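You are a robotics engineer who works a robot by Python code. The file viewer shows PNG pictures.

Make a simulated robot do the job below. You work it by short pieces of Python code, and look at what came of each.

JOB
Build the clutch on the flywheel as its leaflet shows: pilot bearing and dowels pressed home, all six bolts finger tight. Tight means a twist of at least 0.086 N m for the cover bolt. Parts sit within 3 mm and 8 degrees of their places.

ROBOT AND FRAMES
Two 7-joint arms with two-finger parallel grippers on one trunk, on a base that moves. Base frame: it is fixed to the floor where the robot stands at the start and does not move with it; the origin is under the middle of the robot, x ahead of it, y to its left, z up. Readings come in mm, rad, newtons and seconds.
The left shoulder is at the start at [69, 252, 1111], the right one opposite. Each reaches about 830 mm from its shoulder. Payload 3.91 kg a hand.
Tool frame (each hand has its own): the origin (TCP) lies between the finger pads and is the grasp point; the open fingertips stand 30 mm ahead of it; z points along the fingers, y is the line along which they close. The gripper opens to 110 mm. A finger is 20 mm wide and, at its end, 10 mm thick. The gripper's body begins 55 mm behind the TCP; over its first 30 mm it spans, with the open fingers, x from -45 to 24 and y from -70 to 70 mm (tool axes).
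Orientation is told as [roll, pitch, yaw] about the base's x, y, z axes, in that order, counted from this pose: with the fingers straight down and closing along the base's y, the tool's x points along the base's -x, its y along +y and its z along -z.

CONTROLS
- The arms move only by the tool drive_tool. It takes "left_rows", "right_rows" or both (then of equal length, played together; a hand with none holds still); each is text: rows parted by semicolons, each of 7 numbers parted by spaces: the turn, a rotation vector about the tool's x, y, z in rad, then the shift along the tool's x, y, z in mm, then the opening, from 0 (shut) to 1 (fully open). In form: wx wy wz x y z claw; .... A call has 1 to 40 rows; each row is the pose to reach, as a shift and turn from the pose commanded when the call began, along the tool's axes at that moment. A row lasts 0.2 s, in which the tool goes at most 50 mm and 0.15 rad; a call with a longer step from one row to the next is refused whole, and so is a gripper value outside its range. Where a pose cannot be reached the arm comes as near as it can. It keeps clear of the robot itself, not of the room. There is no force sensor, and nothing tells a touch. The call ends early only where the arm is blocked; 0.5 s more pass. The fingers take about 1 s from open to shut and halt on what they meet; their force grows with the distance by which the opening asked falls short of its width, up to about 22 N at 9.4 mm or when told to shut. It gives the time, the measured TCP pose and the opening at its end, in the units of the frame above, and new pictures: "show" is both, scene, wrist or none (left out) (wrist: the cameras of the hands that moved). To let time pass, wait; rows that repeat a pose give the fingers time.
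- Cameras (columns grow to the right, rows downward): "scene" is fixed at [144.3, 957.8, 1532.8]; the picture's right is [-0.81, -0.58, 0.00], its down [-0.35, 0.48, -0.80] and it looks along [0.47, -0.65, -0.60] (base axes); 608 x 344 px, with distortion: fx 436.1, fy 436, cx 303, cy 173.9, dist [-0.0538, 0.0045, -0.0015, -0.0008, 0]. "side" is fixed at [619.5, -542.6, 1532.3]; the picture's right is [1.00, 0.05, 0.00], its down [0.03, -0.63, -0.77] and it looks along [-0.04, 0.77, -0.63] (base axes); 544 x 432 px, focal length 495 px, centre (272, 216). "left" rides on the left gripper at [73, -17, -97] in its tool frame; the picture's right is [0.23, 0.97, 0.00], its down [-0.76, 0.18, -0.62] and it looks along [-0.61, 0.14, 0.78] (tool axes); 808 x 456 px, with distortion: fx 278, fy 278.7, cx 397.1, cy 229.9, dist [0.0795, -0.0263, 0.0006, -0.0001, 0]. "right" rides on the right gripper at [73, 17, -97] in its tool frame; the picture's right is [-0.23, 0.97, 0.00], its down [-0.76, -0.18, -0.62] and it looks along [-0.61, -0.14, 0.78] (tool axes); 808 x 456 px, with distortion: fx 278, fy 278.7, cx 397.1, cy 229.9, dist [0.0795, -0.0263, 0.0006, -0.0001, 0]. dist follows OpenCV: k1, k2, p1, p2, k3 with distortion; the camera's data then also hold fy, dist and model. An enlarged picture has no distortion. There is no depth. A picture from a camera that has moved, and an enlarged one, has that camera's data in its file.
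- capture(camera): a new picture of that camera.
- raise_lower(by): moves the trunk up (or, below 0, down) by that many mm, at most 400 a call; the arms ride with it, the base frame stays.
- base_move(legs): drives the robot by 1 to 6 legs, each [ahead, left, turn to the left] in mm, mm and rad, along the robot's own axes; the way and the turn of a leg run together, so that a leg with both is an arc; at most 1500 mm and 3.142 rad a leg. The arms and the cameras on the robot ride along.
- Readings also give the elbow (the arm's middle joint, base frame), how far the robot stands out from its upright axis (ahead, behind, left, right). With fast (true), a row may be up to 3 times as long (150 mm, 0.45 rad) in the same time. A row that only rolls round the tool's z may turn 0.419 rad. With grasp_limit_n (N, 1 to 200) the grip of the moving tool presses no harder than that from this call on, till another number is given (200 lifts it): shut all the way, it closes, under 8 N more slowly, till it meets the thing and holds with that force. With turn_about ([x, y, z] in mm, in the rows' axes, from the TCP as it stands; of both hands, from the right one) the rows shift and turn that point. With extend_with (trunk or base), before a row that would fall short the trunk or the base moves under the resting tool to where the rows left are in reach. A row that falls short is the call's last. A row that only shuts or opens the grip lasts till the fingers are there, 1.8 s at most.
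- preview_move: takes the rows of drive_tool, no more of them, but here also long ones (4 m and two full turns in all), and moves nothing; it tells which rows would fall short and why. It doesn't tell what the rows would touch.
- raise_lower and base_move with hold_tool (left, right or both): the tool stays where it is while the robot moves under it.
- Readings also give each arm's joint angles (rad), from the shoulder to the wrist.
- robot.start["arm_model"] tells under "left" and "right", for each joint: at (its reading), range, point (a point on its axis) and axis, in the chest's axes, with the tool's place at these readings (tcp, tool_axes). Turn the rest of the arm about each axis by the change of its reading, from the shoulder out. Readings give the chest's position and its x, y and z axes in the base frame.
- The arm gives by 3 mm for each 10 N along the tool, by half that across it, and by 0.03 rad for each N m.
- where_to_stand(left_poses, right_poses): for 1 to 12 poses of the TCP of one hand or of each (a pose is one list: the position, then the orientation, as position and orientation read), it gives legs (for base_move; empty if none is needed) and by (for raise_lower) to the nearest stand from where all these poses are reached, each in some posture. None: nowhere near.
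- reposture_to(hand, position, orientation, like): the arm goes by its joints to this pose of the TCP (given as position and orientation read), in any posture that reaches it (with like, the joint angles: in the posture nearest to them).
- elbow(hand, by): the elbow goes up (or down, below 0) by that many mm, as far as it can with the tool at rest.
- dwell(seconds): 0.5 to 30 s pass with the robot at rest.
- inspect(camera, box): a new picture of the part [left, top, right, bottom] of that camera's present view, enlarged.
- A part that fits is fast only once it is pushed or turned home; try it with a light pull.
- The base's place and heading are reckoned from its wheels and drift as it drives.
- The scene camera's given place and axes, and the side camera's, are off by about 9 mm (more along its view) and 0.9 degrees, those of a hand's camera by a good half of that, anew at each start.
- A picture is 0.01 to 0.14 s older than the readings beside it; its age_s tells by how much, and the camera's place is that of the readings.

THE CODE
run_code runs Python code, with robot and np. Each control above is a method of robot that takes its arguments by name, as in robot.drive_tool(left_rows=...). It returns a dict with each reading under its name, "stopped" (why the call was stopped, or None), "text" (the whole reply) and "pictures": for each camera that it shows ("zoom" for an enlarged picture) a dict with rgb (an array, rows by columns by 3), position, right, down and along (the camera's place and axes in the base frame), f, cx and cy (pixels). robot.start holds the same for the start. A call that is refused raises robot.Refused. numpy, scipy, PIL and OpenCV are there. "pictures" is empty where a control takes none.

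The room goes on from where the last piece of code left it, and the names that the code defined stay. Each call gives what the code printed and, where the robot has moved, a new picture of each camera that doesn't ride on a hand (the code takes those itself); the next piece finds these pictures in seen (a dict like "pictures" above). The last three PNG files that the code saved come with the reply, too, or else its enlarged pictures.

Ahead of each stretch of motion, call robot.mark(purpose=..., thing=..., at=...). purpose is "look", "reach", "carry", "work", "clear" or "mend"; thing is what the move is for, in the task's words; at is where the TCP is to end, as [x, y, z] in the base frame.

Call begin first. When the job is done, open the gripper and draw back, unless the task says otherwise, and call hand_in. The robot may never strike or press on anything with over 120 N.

Request:
begin()

```text
The code runs in /workdir/runs/start0.
time: 0.0
left_position: [364.1, 232.2, 1104.4]
left_orientation: [0.001, -0.001, 0.002]
left_finger_gap: 110.0
left_joint angles: [0.141, 2.347, 0.787, 2.185, 2.313, -1.372, 0.986]
left_elbow: [174.6, 474.4, 1334.7]
right_position: [414.1, -124.2, 1143.4]
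right_orientation: [0.0, -0.001, 0.001]
right_finger_gap: 110.1
right_joint angles: [2.311, 0.52, -1.147, 1.864, -1.187, 2.011, -1.665]
right_elbow: [359.1, -394.7, 1191.2]
trunk travel left (down, up): [-375.0, 139.0]
robot x, y, heading: [-1.2, -0.1, 0.001]
stands out: [464.0, 300.0, 552.0, 466.0]
chest position: [53.9, 0.0, 1119.0]
chest axes: [[0.8749, 0.0, -0.4843], [0.0, 1.0, 0.0], [0.4843, 0.0, 0.8749]]
at 0 s; pictures: scene, side
```

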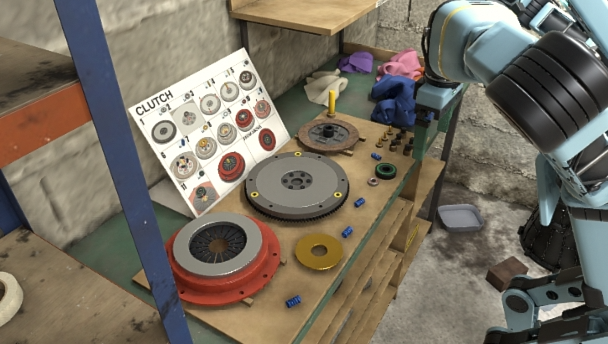

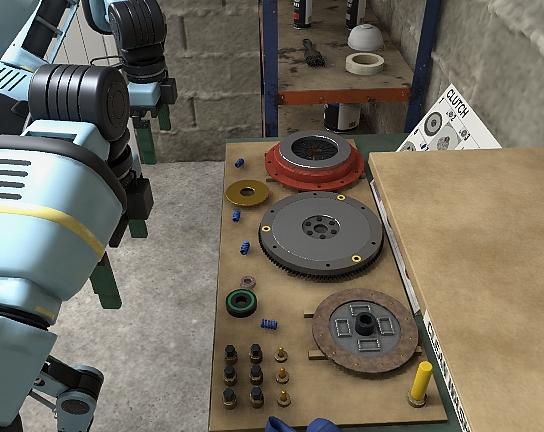

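```python
from PIL import Image
import cv2, json
print(robot.start.keys())
print(robot.start["arm_model"])
def save(p,name,scale=1):
    im=Image.fromarray(p['rgb'])
    if scale!=1: im=im.resize((int(im.width*scale),int(im.height*scale)),Image.LANCZOS)
    im.save(name)
r=robot.inspect(camera="scene",box=[120,40,300,220])
print(r['text'])
p=r['pictures']['zoom']; print({k:(v if k!='rgb' else v.shape) for k,v in p.items()})
save(p,'leaf.png')
```

```text
dict_keys(['stopped', 'text', 'time', 'left_position', 'left_orientation', 'left_finger_gap', 'left_joint angles', 'left_elbow', 'right_position', 'right_orientation', 'right_finger_gap', 'right_joint angles', 'right_elbow', 'trunk travel left (down, up)', 'robot x, y, heading', 'stands out', 'chest position', 'chest axes', 'pictures', 'arm_model'])
{'left': {'at': [0.14155, 2.34782, 0.78679, 2.18498, 2.31204, -1.37131, 0.98611], 'range': [[-1.15192, 2.96706], [-0.40143, 2.56563], [-2.56563, 2.56563], [0.03491, 2.51327], [-2.86234, 2.86234], [-2.00713, 2.00713], [-3.00197, 3.00197]], 'point': [[20.0, 182.0, 0.0], [20.0, 252.0, 0.0], [10.1, 323.2, 69.3], [5.9, 474.4, 249.0], [70.4, 403.0, 285.2], [189.5, 232.4, 304.0], [216.2, 232.4, 255.9]], 'axis': [[0.0, -1.0, 0.0], [0.99, 0.0, 0.141], [0.0989, -0.713, -0.6942], [0.772, 0.4951, -0.3986], [-0.5701, 0.8167, -0.0898], [-0.7286, -0.553, -0.4041], [-0.4851, 0.0002, 0.8745]], 'slides': [False, False, False, False, False, False, False], 'tcp': [281.7, 232.4, 137.8], 'tool_axes': [[-0.8745, -0.0014, -0.4851], [-0.0011, 1.0, -0.0009], [0.4851, -0.0002, -0.8745]]}, 'right': {'at': [2.31151, 0.52011, -1.14738, 1.86454, -1.1863, 2.00992, -1.66574], 'range': [[-1.15192, 2.96706], [-0.40143, 2.56563], [-2.56563, 2.56563], [0.03491, 2.51327], [-2.86234, 2.86234], [-2.00713, 2.00713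], [-3.00197, 3.00197]], 'point': [[20.0, -182.0, 0.0], [20.0, -252.0, 0.0], [83.9, -301.6, 58.5], [234.8, -393.7, 213.1], [240.9, -312.5, 275.9], [213.6, -124.2, 362.3], [240.2, -124.2, 314.1]], 'axis': [[0.0, -1.0, 0.0], [0.6748, 0.0, -0.738], [0.6404, -0.497, 0.5856], [-0.7659, -0.3566, 0.535], [-0.1308, 0.9011, 0.4134], [-0.8709, 0.0949, -0.4823], [0.4845, -0.0002, -0.8748]], 'slides': [False, False, False, False, False, False, False], 'tcp': [305.6, -124.3, 196.0], 'tool_axes': [[-0.8748, 0.0, -0.4845], [0.0001, 1.0, -0.0001], [0.4845, -0.0002, -0.8748]]}}
1.90 times; it has an f, cx and cy of its own
{'position': array([ 144.3,  957.8, 1532.8]), 'right': array([-0.8133, -0.5818,  0.    ]), 'down': array([-0.3468,  0.4849, -0.8029]), 'along': array([ 0.4671, -0.653 , -0.5962]), 'f': 827.6, 'cx': 482.5, 'cy': 257.0, 'age_s': 0.098, 'rgb': (346, 608, 3)}
at 0 s; pictures: leaf.png
```

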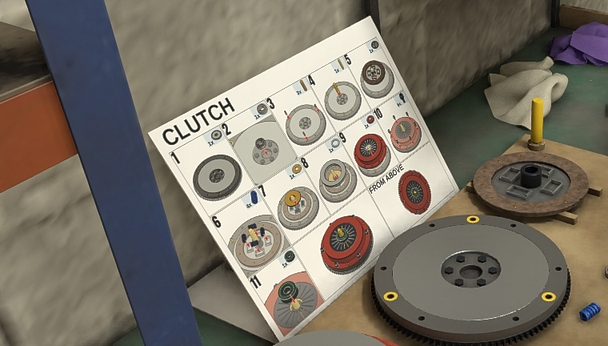

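```python
def zoom(cam,box,name=None,scale=1):
    r=robot.inspect(camera=cam,box=[int(b) for b in box])
    p=r['pictures']['zoom']
    if name: save(p,name,scale)
    return p
def zc(cam,u,v,half,name=None,scale=1):
    asp={'scene':608/344,'side':544/432,'left':808/456,'right':808/456}[cam]
    return zoom(cam,[u-half,v-half/asp,u+half,v+half/asp],name,scale)
zc('scene',180,125,50,'a.png',2);zc('scene',235,92,50,'b.png',2);zc('scene',205,165,50,'c.png',2)
```

```text
at 0 s; pictures: a.png, b.png, c.png
```

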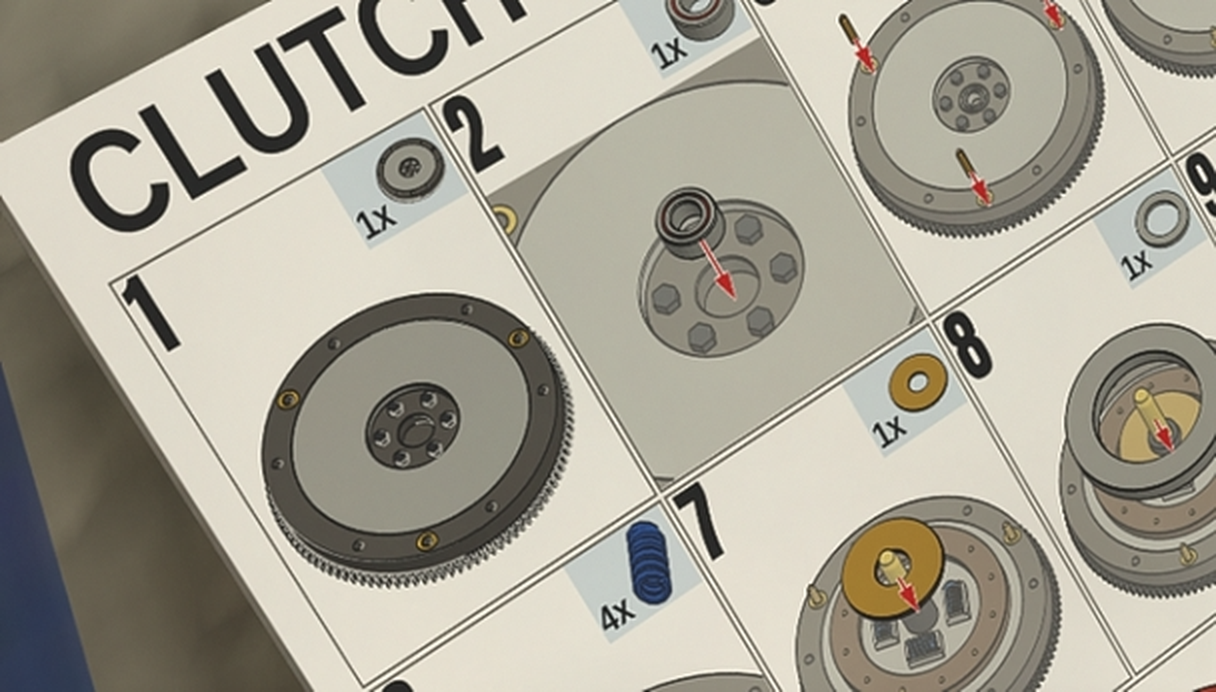

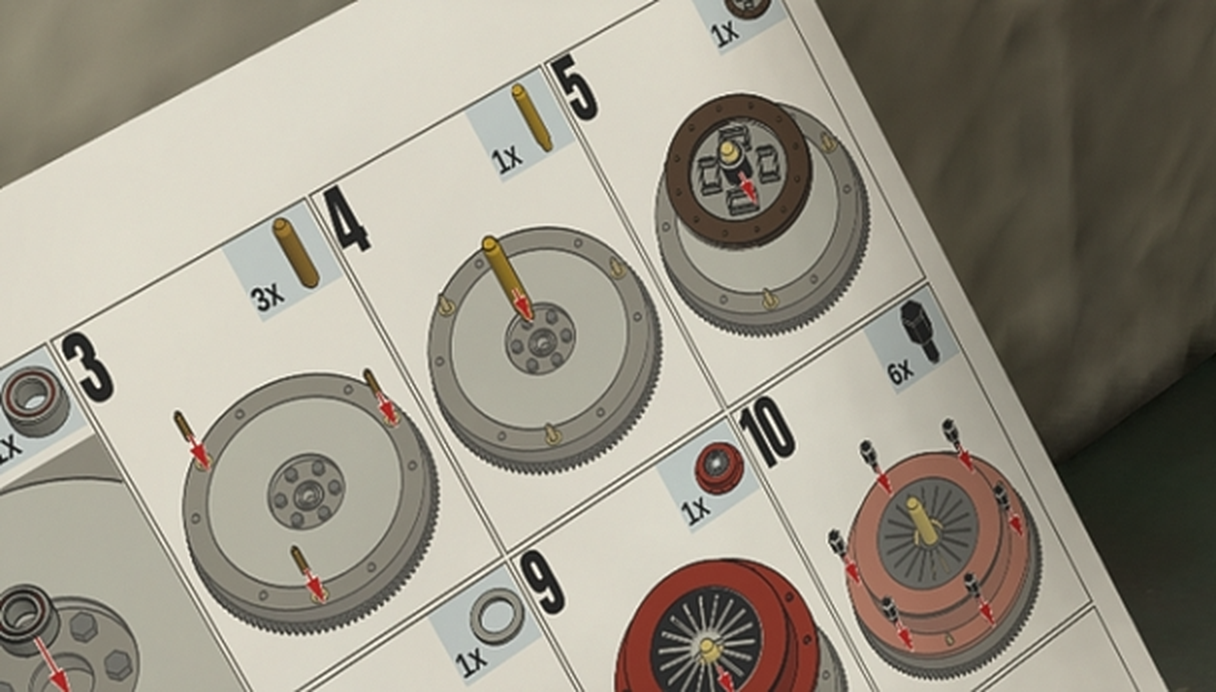

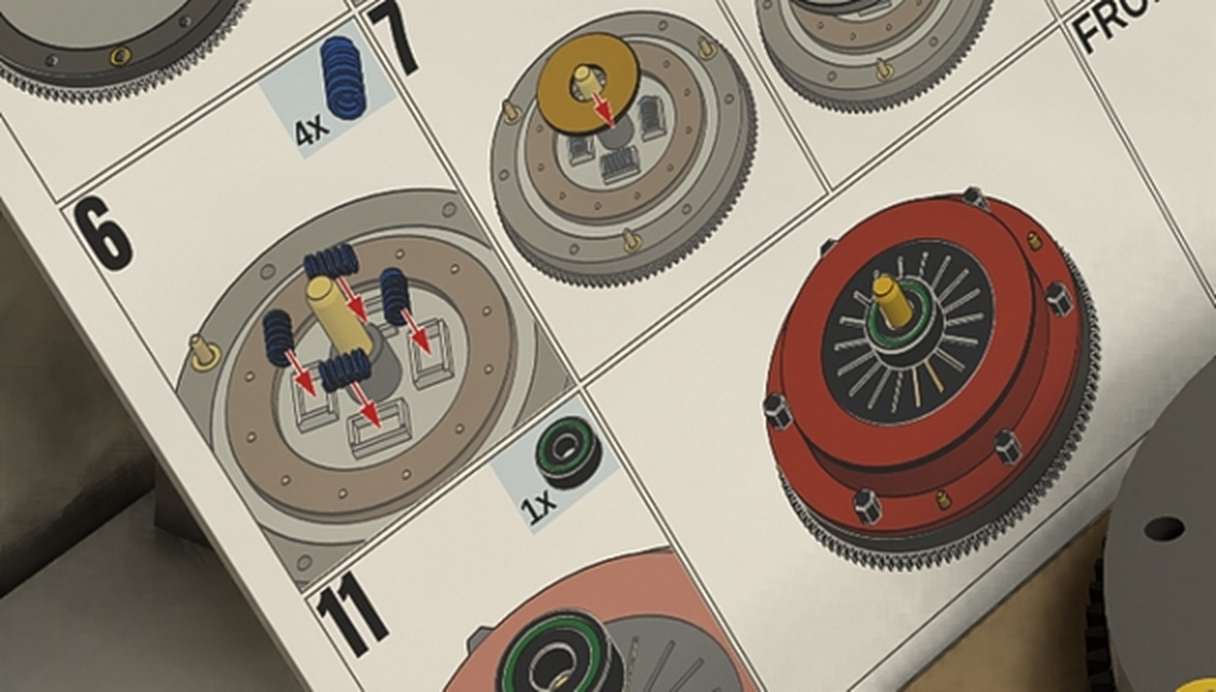

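```python
zc('scene',240,130,50,'a.png',2);zc('scene',210,195,40,'b.png',2);zc('scene',265,135,25,'c.png',2)
```

```text
at 0 s; pictures: a.png, b.png, c.png
```

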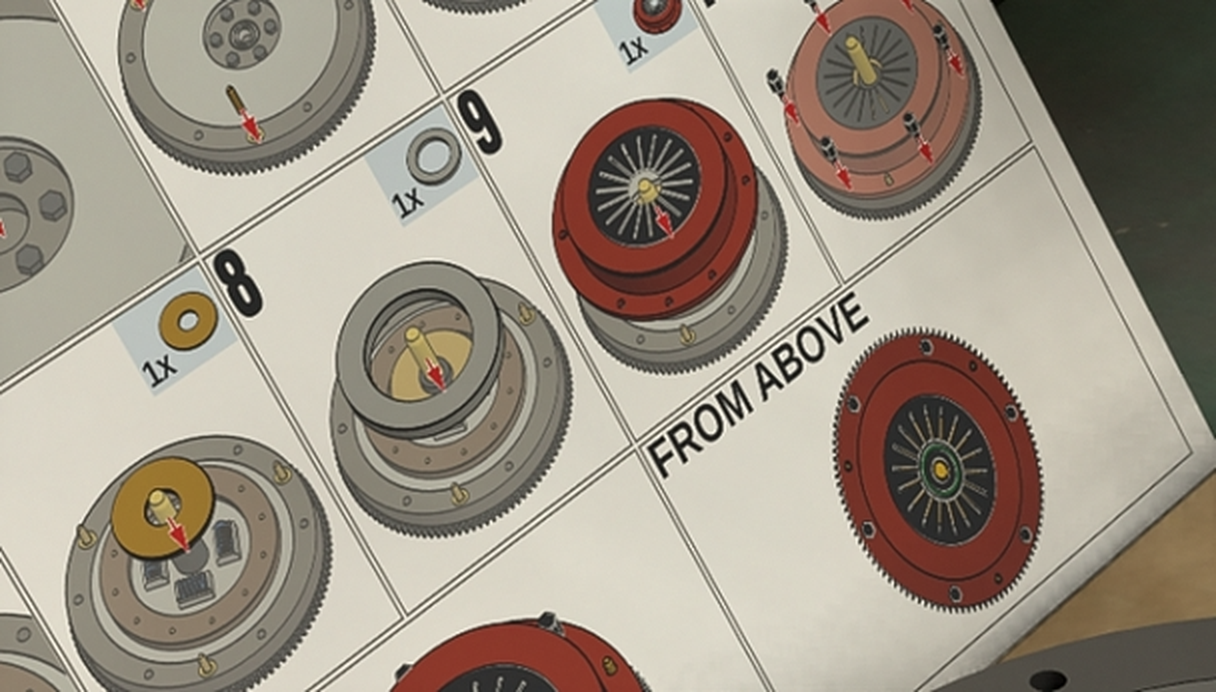

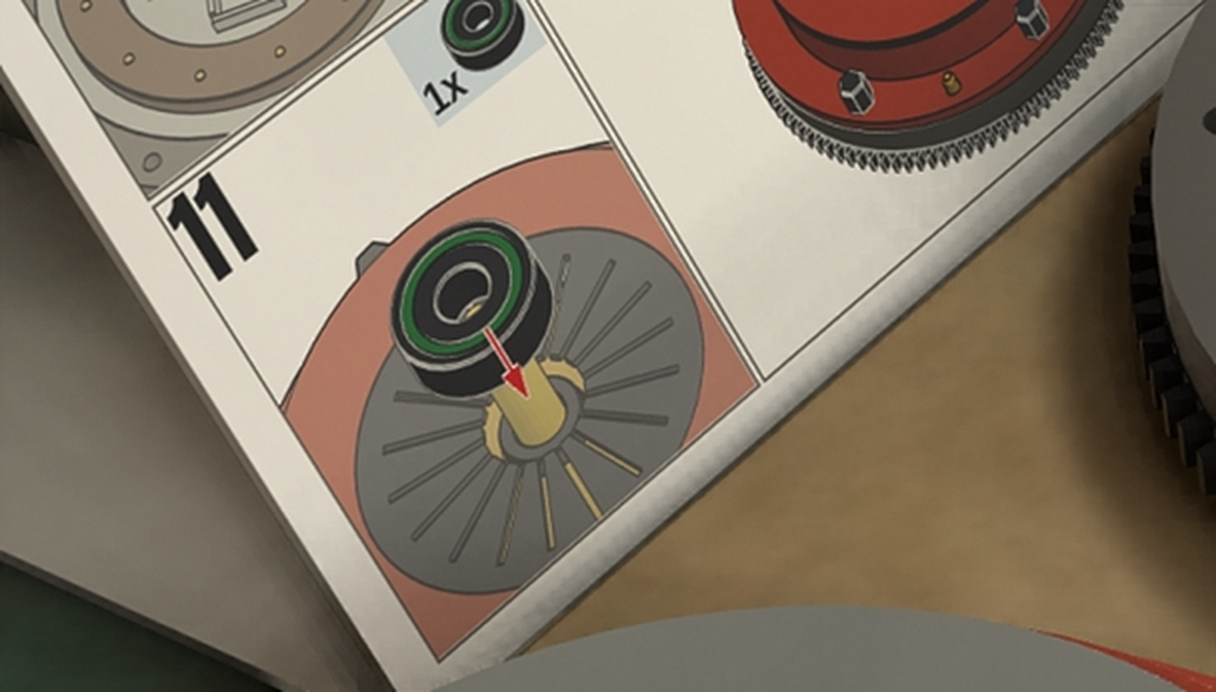

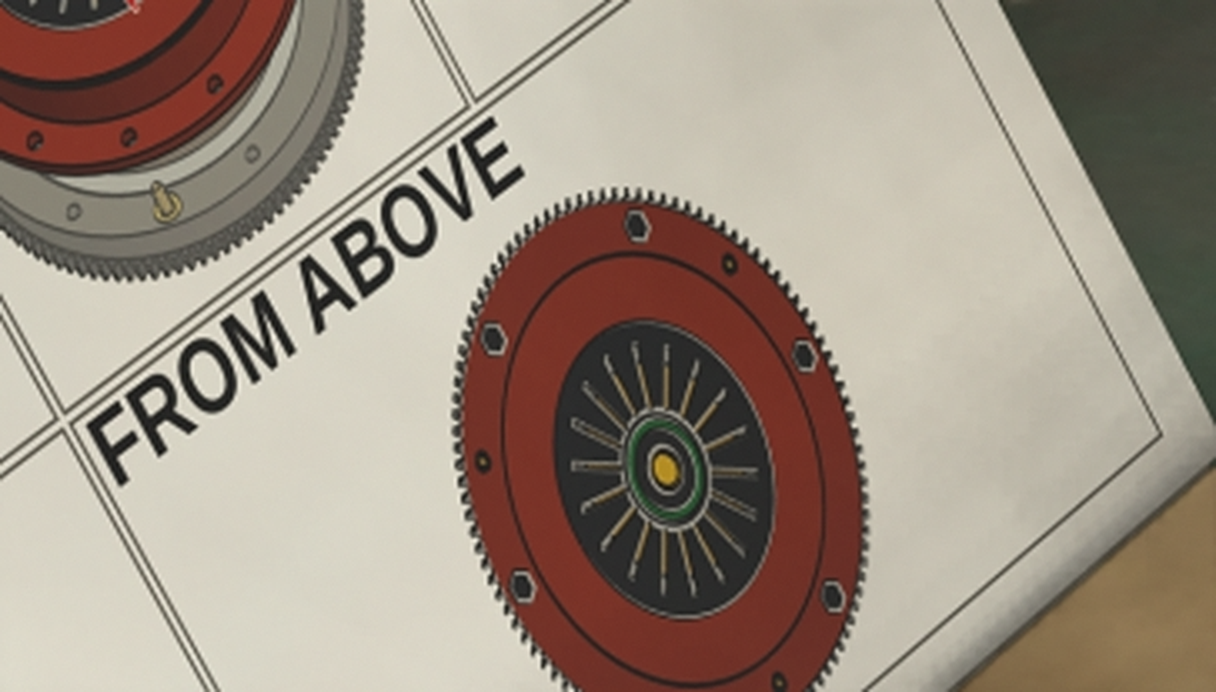

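```python
zc('scene',230,260,85,'a.png',2);zc('scene',300,190,70,'b.png',2);zc('scene',365,135,75,'c.png',2)
```

```text
at 0 s; pictures: a.png, b.png, c.png
```

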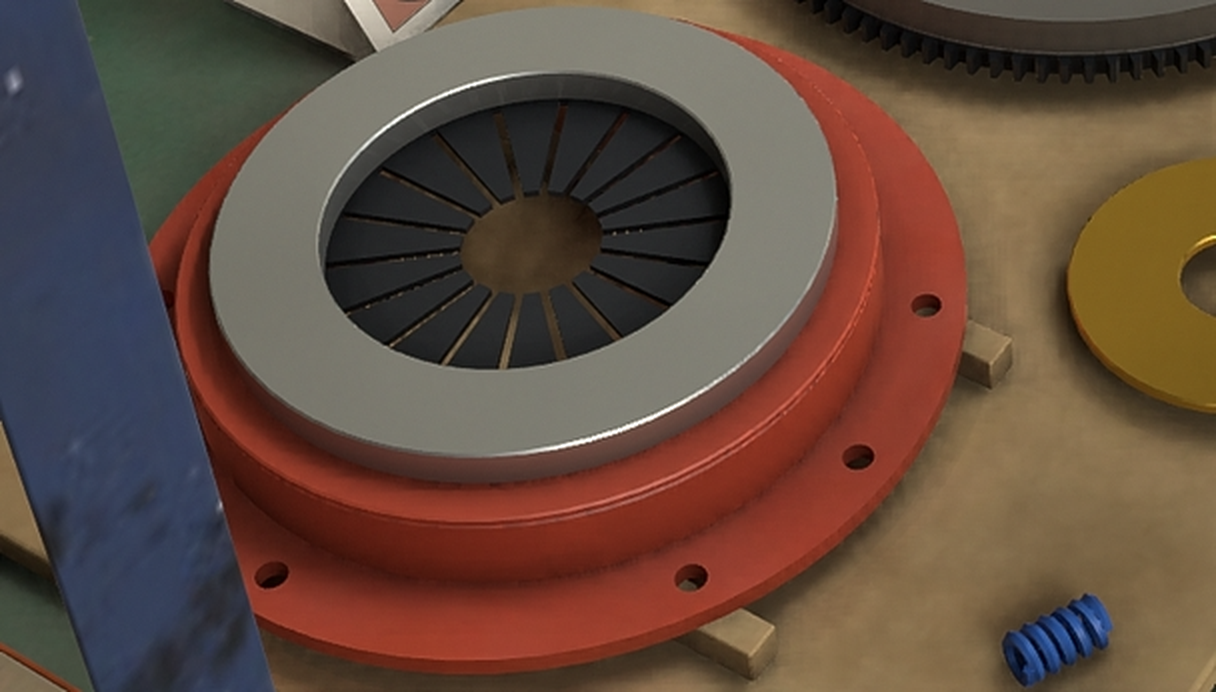

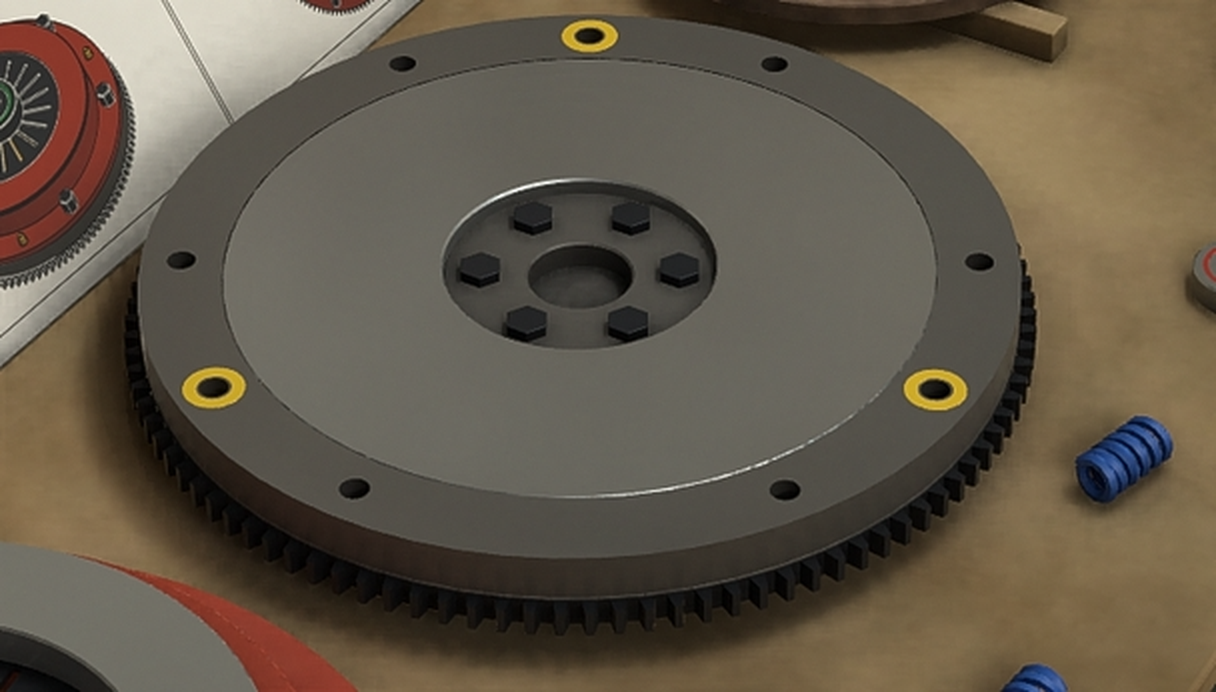

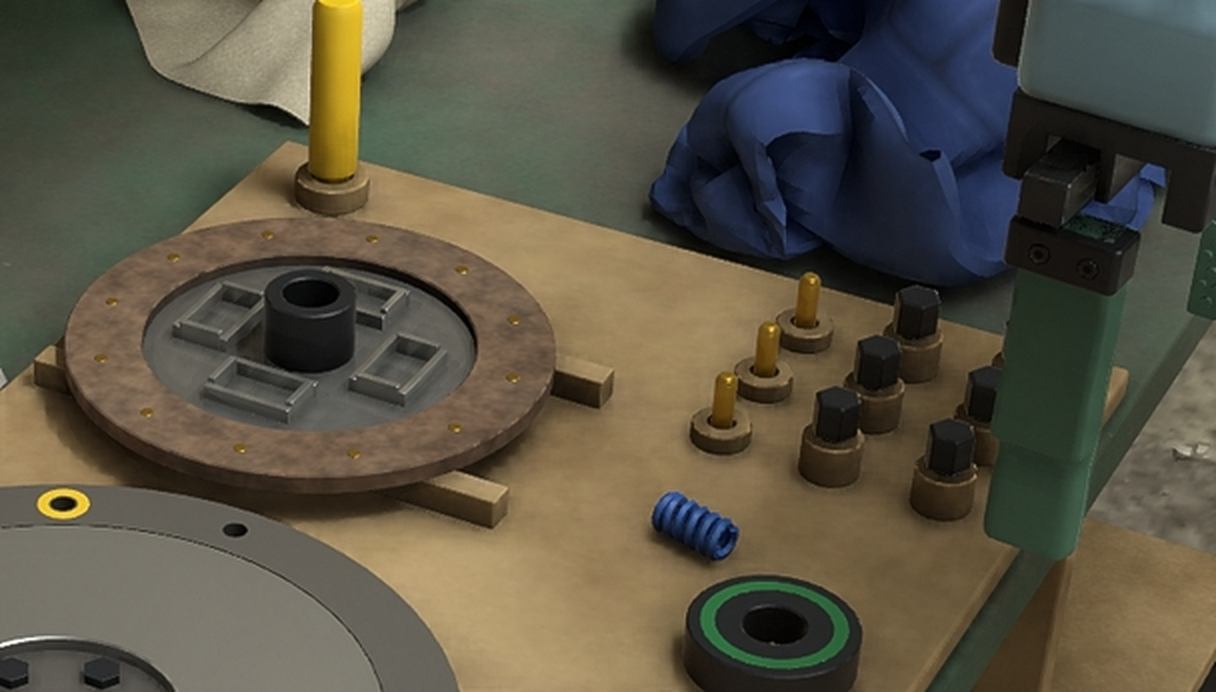

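```python
zc('side',295,175,80,'a.png',2);zc('side',265,350,70,'b.png',2);zc('side',375,345,75,'c.png',2)
```

```text
at 0 s; pictures: a.png, b.png, c.png
```

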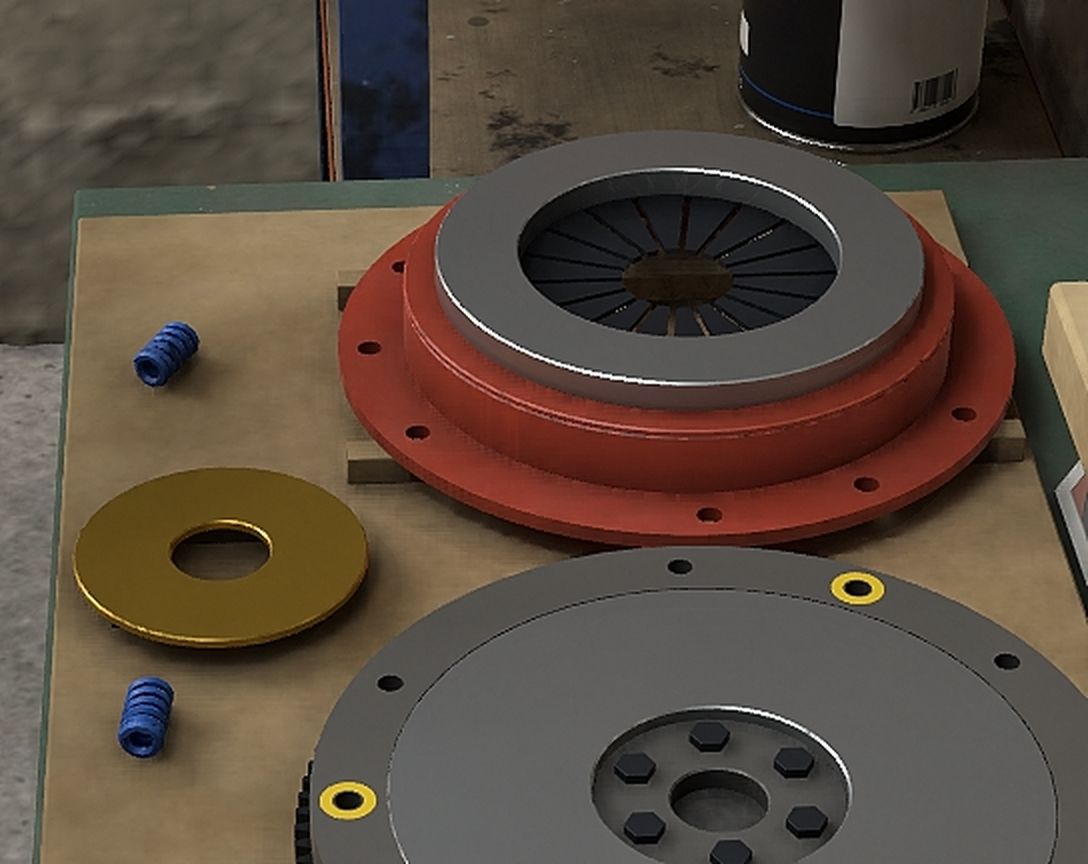

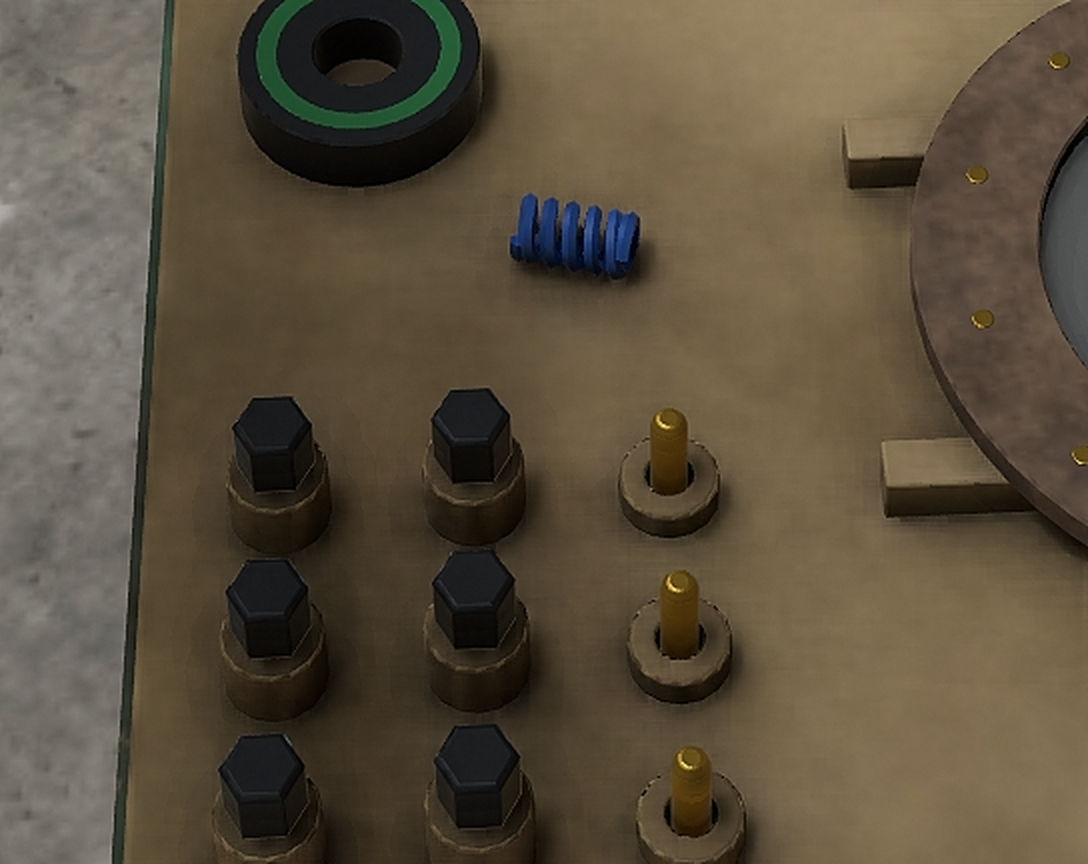

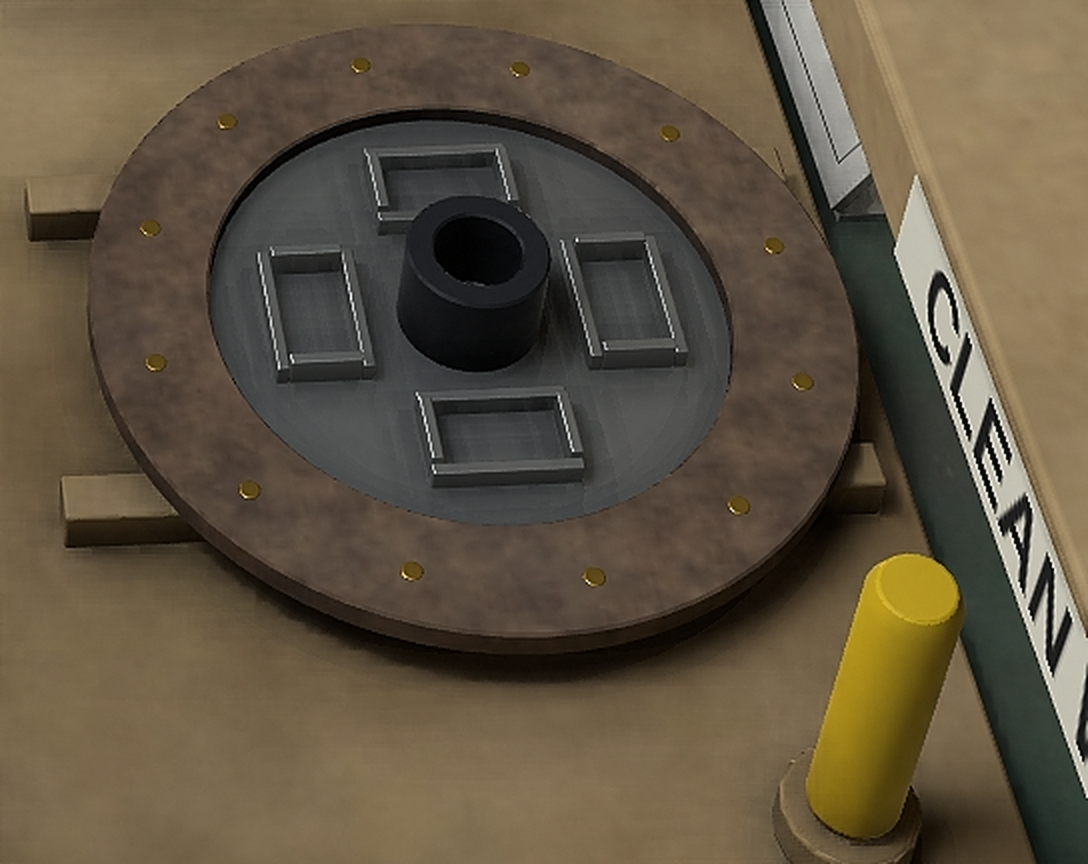

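```python
L0=robot.capture(camera="left"); R0=robot.capture(camera="right")
print(L0['text'])
pl=L0['pictures']['left']; pr=R0['pictures']['right']
print({k:(v if k!='rgb' else v.shape) for k,v in pl.items()})
print({k:(v if k!='rgb' else v.shape) for k,v in pr.items()})
for c in ['scene','side']:
    print({k:(v if k!='rgb' else v.shape) for k,v in robot.start['pictures'][c].items()})
save(pl,'a.png',1.5);save(pr,'b.png',1.5); zc('side',255,280,45,'c.png',2)
```

```text
taken
{'position': array([ 291.3,  214.6, 1202. ]), 'right': array([-2.286e-01,  9.735e-01,  8.000e-04]), 'down': array([0.7611, 0.1782, 0.6238]), 'along': array([ 0.6071,  0.1432, -0.7816]), 'f': 278.0, 'cx': 397.1, 'cy': 229.9, 'fy': 278.7, 'dist': array([ 0.0795, -0.0263,  0.0006, -0.0001,  0.    ]), 'model': 'radial', 'age_s': 0.116, 'rgb': (456, 808, 3)}
{'position': array([ 340.2, -106.5, 1241.5]), 'right': array([ 2.273e-01,  9.738e-01, -8.000e-04]), 'down': array([ 0.7615, -0.1772,  0.6235]), 'along': array([ 0.607 , -0.1424, -0.7818]), 'f': 278.0, 'cx': 397.1, 'cy': 229.9, 'fy': 278.7, 'dist': array([ 0.0795, -0.0263,  0.0006, -0.0001,  0.    ]), 'model': 'radial', 'age_s': 0.127, 'rgb': (456, 808, 3)}
{'position': array([ 144.3,  957.8, 1532.8]), 'right': array([-0.8133, -0.5818,  0.    ]), 'down': array([-0.3468,  0.4849, -0.8029]), 'along': array([ 0.4671, -0.653 , -0.5962]), 'f': 436.1, 'cx': 303.0, 'cy': 173.9, 'fy': 436.0, 'dist': array([-0.0538,  0.0045, -0.0015, -0.0008,  0.    ]), 'model': 'radial', 'age_s': 0.098, 'rgb': (344, 608, 3)}
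{'position': array([ 619.5, -542.6, 1532.3]), 'right': array([0.9985, 0.0548, 0.    ]), 'down': array([ 0.0348, -0.6334, -0.773 ]), 'along': array([-0.0424,  0.7718, -0.6344]), 'f': 495.2, 'cx': 272.0, 'cy': 216.0, 'age_s': 0.102, 'rgb': (432, 544, 3)}
at 0 s; pictures: a.png, b.png, c.png
```

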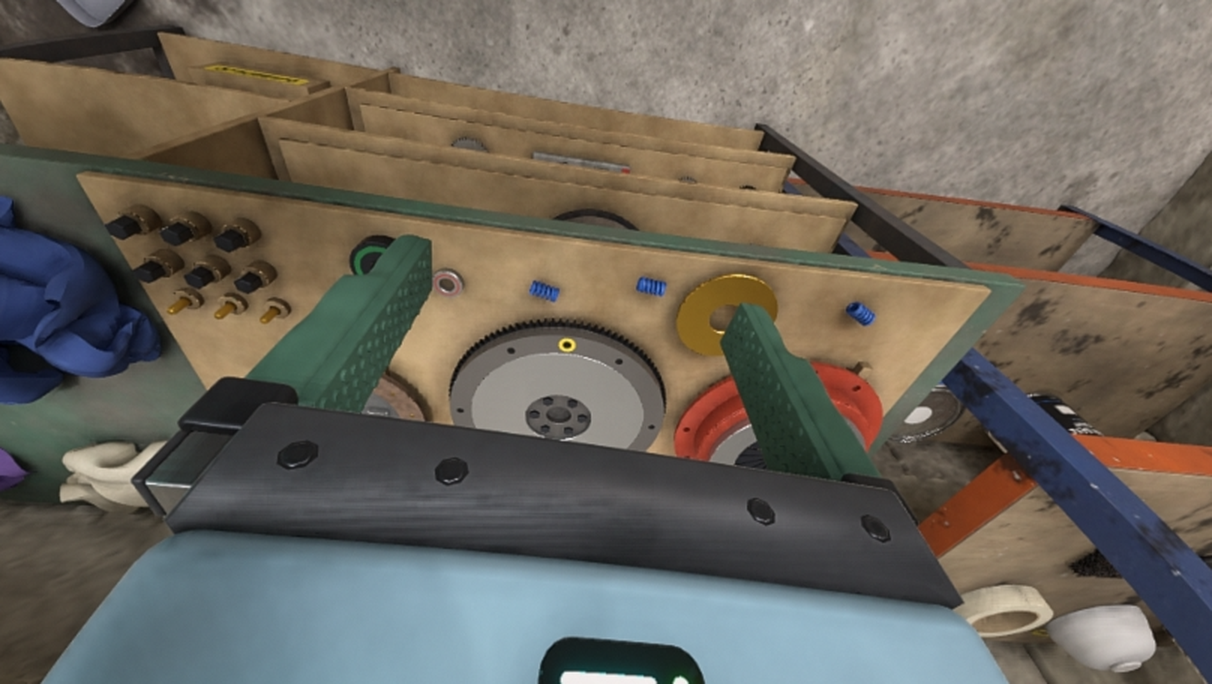

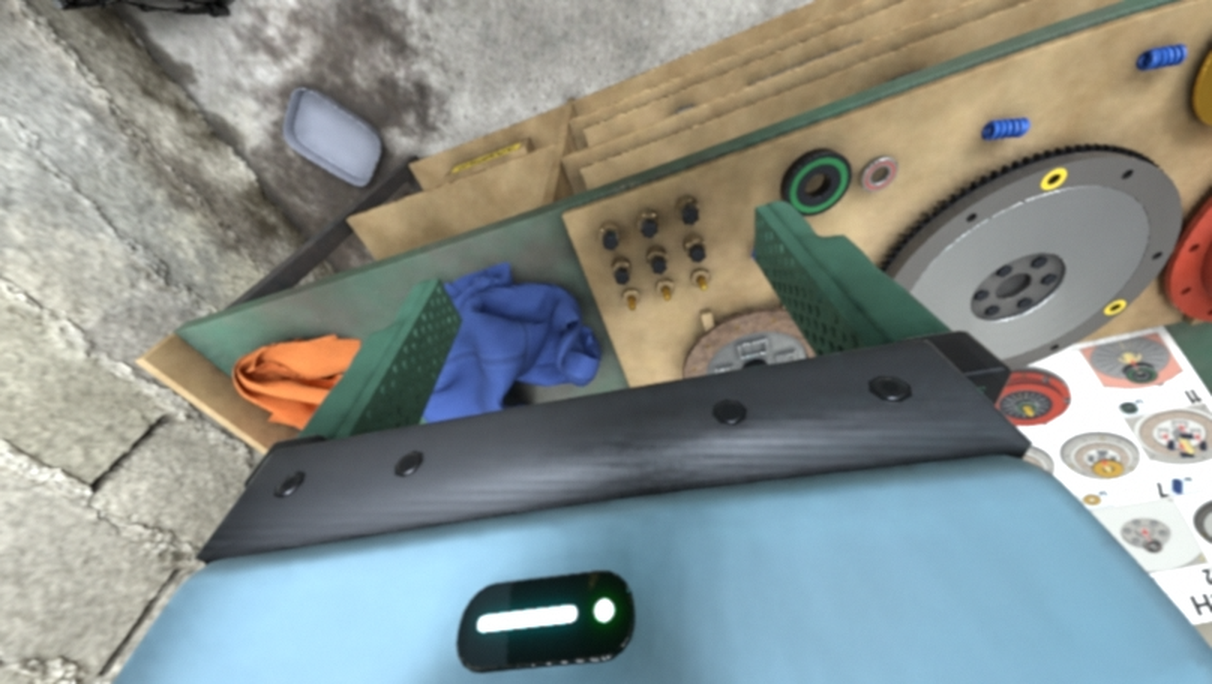

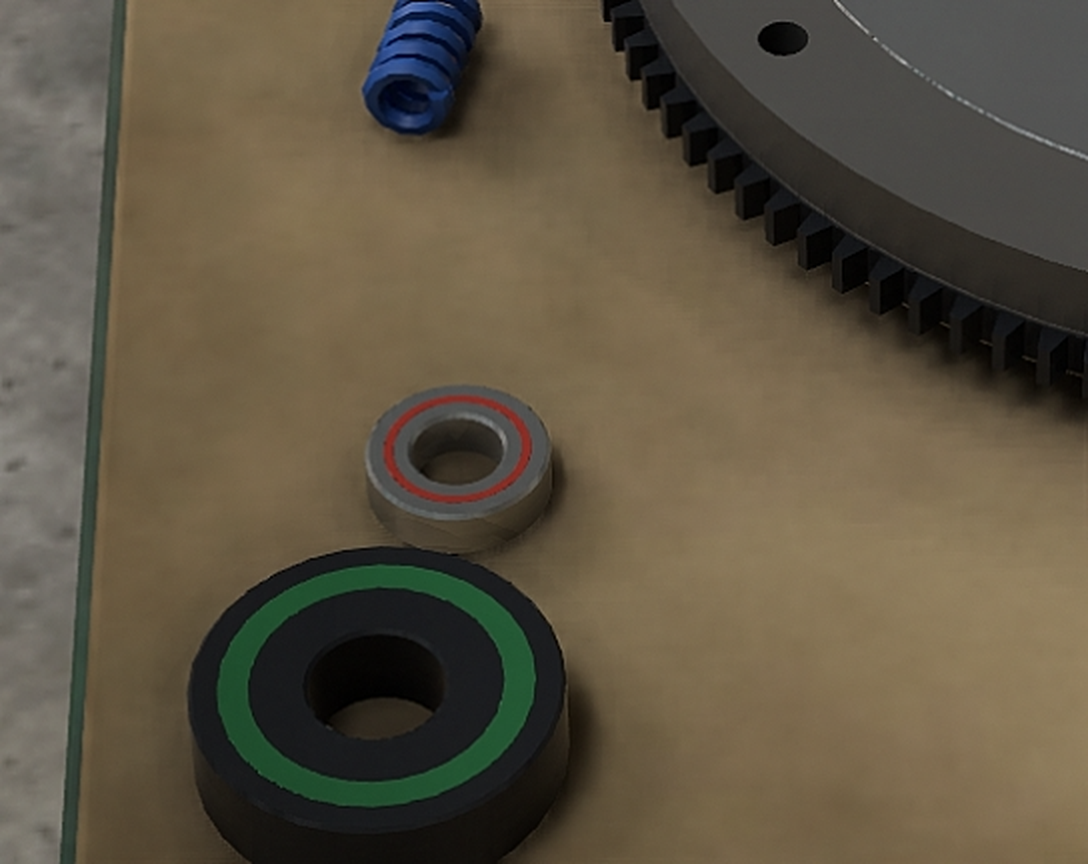

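```python
from scipy.spatial.transform import Rotation as Rot
from scipy.optimize import least_squares
from scipy.ndimage import map_coordinates, gaussian_filter
np.set_printoptions(precision=2,suppress=True,linewidth=150)
def Rcam(p):
    M=np.array([p['right'],p['down'],p['along']]).T
    U,_,Vt=np.linalg.svd(M); return U@Vt
def norm_xy(p,uv):
    uv=np.atleast_2d(np.array(uv,float))
    K=np.array([[p['f'],0,p['cx']],[0,p.get('fy',p['f']),p['cy']],[0,0,1]])
    if 'dist' in p:
        return cv2.undistortPointsIter(uv.reshape(-1,1,2),K,np.array(p['dist']),None,None,(cv2.TERM_CRITERIA_COUNT,50,0)).reshape(-1,2)
    return (uv-[p['cx'],p['cy']])/[K[0,0],K[1,1]]
def pose0(p): return np.array(p['position'],float),Rcam(p)
campose=pose0
def ray(p,uv):
    c,R=campose(p); n=norm_xy(p,uv); d=np.c_[n,np.ones(len(n))]@R.T
    return c,d/np.linalg.norm(d,axis=1)[:,None]
def proj(p,X):
    c,R=campose(p); Y=(np.atleast_2d(X)-c)@R
    x=Y[:,0]/Y[:,2];y=Y[:,1]/Y[:,2]
    if 'dist' in p:
        k1,k2,p1,p2,k3=p['dist']; r2=x*x+y*y; s=1+k1*r2+k2*r2*r2+k3*r2**3
        x,y=x*s+2*p1*x*y+p2*(r2+2*x*x), y*s+p1*(r2+2*y*y)+2*p2*x*y
    return np.c_[x*p['f']+p['cx'],y*p.get('fy',p['f'])+p['cy']]
def tri(obs):
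    A=np.zeros((3,3));b=np.zeros(3);rs=[]
    for p,uv in obs:
        c,d=ray(p,uv);d=d[0];M=np.eye(3)-np.outer(d,d);A+=M;b+=M@c;rs.append((M,c))
    X=np.linalg.solve(A,b); return X,np.array([np.linalg.norm(M@(X-c)) for M,c in rs])
def onz(p,uv,z):
    c,d=ray(p,uv); X=c+d*((z-c[2])/d[:,2])[:,None]; return X[0] if len(X)==1 else X
S0=robot.start['pictures']['scene'];D0=robot.start['pictures']['side']
for n,a,b,l,r_ in [('dA',(254,194),(341,197),None,(1116,307)),('dB',(299,154),(329,258),None,None),('dC',(338,194),(267,229),(567,344),(1054,179)),('pilot',(373,180),(247.5,281),(448,283),(880,173)),('rel',(386,169),(241,300),None,(818,182)),('tool',(332,91),(425,367),None,None),('gold',(318,250),(247,192),(727,317),None),('pp',(217,241),(315,149),None,None),('hub',(328,127),(366,320),None,None)]:
    o=[(S0,a),(D0,b)]
    print(n,*tri(o))
    if l: o.append((pl,np.array(l)/1.5))
    if r_: o.append((pr,np.array(r_)/1.5))
    if len(o)>2: print('   all',*tri(o))
```

```text
dA [725.   354.2  856.78] [1.19 1.19]
   all [720.24 359.49 856.82] [3.88 6.64 8.29]
dB [707.92 161.28 864.65] [18.05 18.05]
dC [561.84 234.   856.11] [4.89 4.89]
   all [557.92 243.29 858.39] [ 6.5  10.09  6.42  8.4 ]
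pilot [531.59 106.56 833.35] [5.48 5.48]
   all [528.47 115.8  833.59] [7.77 9.32 6.84 8.56]
rel [523.62  51.74 840.71] [6.93 6.93]
   all [519.08  58.17 840.16] [ 6.34 10.93  8.47]
tool [ 810.23 -126.28  921.02] [3.7 3.7]
gold [506.9  396.98 830.25] [1.68 1.68]
   all [506.1  402.52 833.18] [4.03 5.47 6.62]
pp [669.86 533.17 872.09] [1.15 1.15]
hub [744.57  -4.52 869.31] [3.63 3.63]
at 0 s; pictures: none, as the robot has not moved
```

```python
zf_d=zc('side',321,232,68,'a.png',2)
zf_l=zc('left',372,260,90,'b.png',1.5)
zf_r=zc('right',690,165,110,'c.png',1.5)
zf_s=zc('scene',298,187,62)
for p in (zf_d,zf_l,zf_r): print({k:(v if k!='rgb' else v.shape) for k,v in p.items()})
```

```text
{'position': array([ 619.5, -542.6, 1532.3]), 'right': array([1.  , 0.05, 0.  ]), 'down': array([ 0.03, -0.63, -0.77]), 'along': array([-0.04,  0.77, -0.63]), 'f': 1980.9, 'cx': 76.0, 'cy': 152.0, 'age_s': 0.102, 'rgb': (432, 544, 3)}
{'position': array([ 291.3,  214.6, 1202. ]), 'right': array([-0.23,  0.97,  0.  ]), 'down': array([0.76, 0.18, 0.62]), 'along': array([ 0.61,  0.14, -0.78]), 'f': 1260.0, 'cx': 515.1, 'cy': 95.1, 'age_s': 0.116, 'rgb': (455, 808, 3)}
{'position': array([ 340.2, -106.5, 1241.5]), 'right': array([ 0.23,  0.97, -0.  ]), 'down': array([ 0.76, -0.18,  0.62]), 'along': array([ 0.61, -0.14, -0.78]), 'f': 1053.5, 'cx': -657.1, 'cy': 466.3, 'age_s': 0.127, 'rgb': (455, 808, 3)}
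at 0 s; pictures: a.png, b.png, c.png
```

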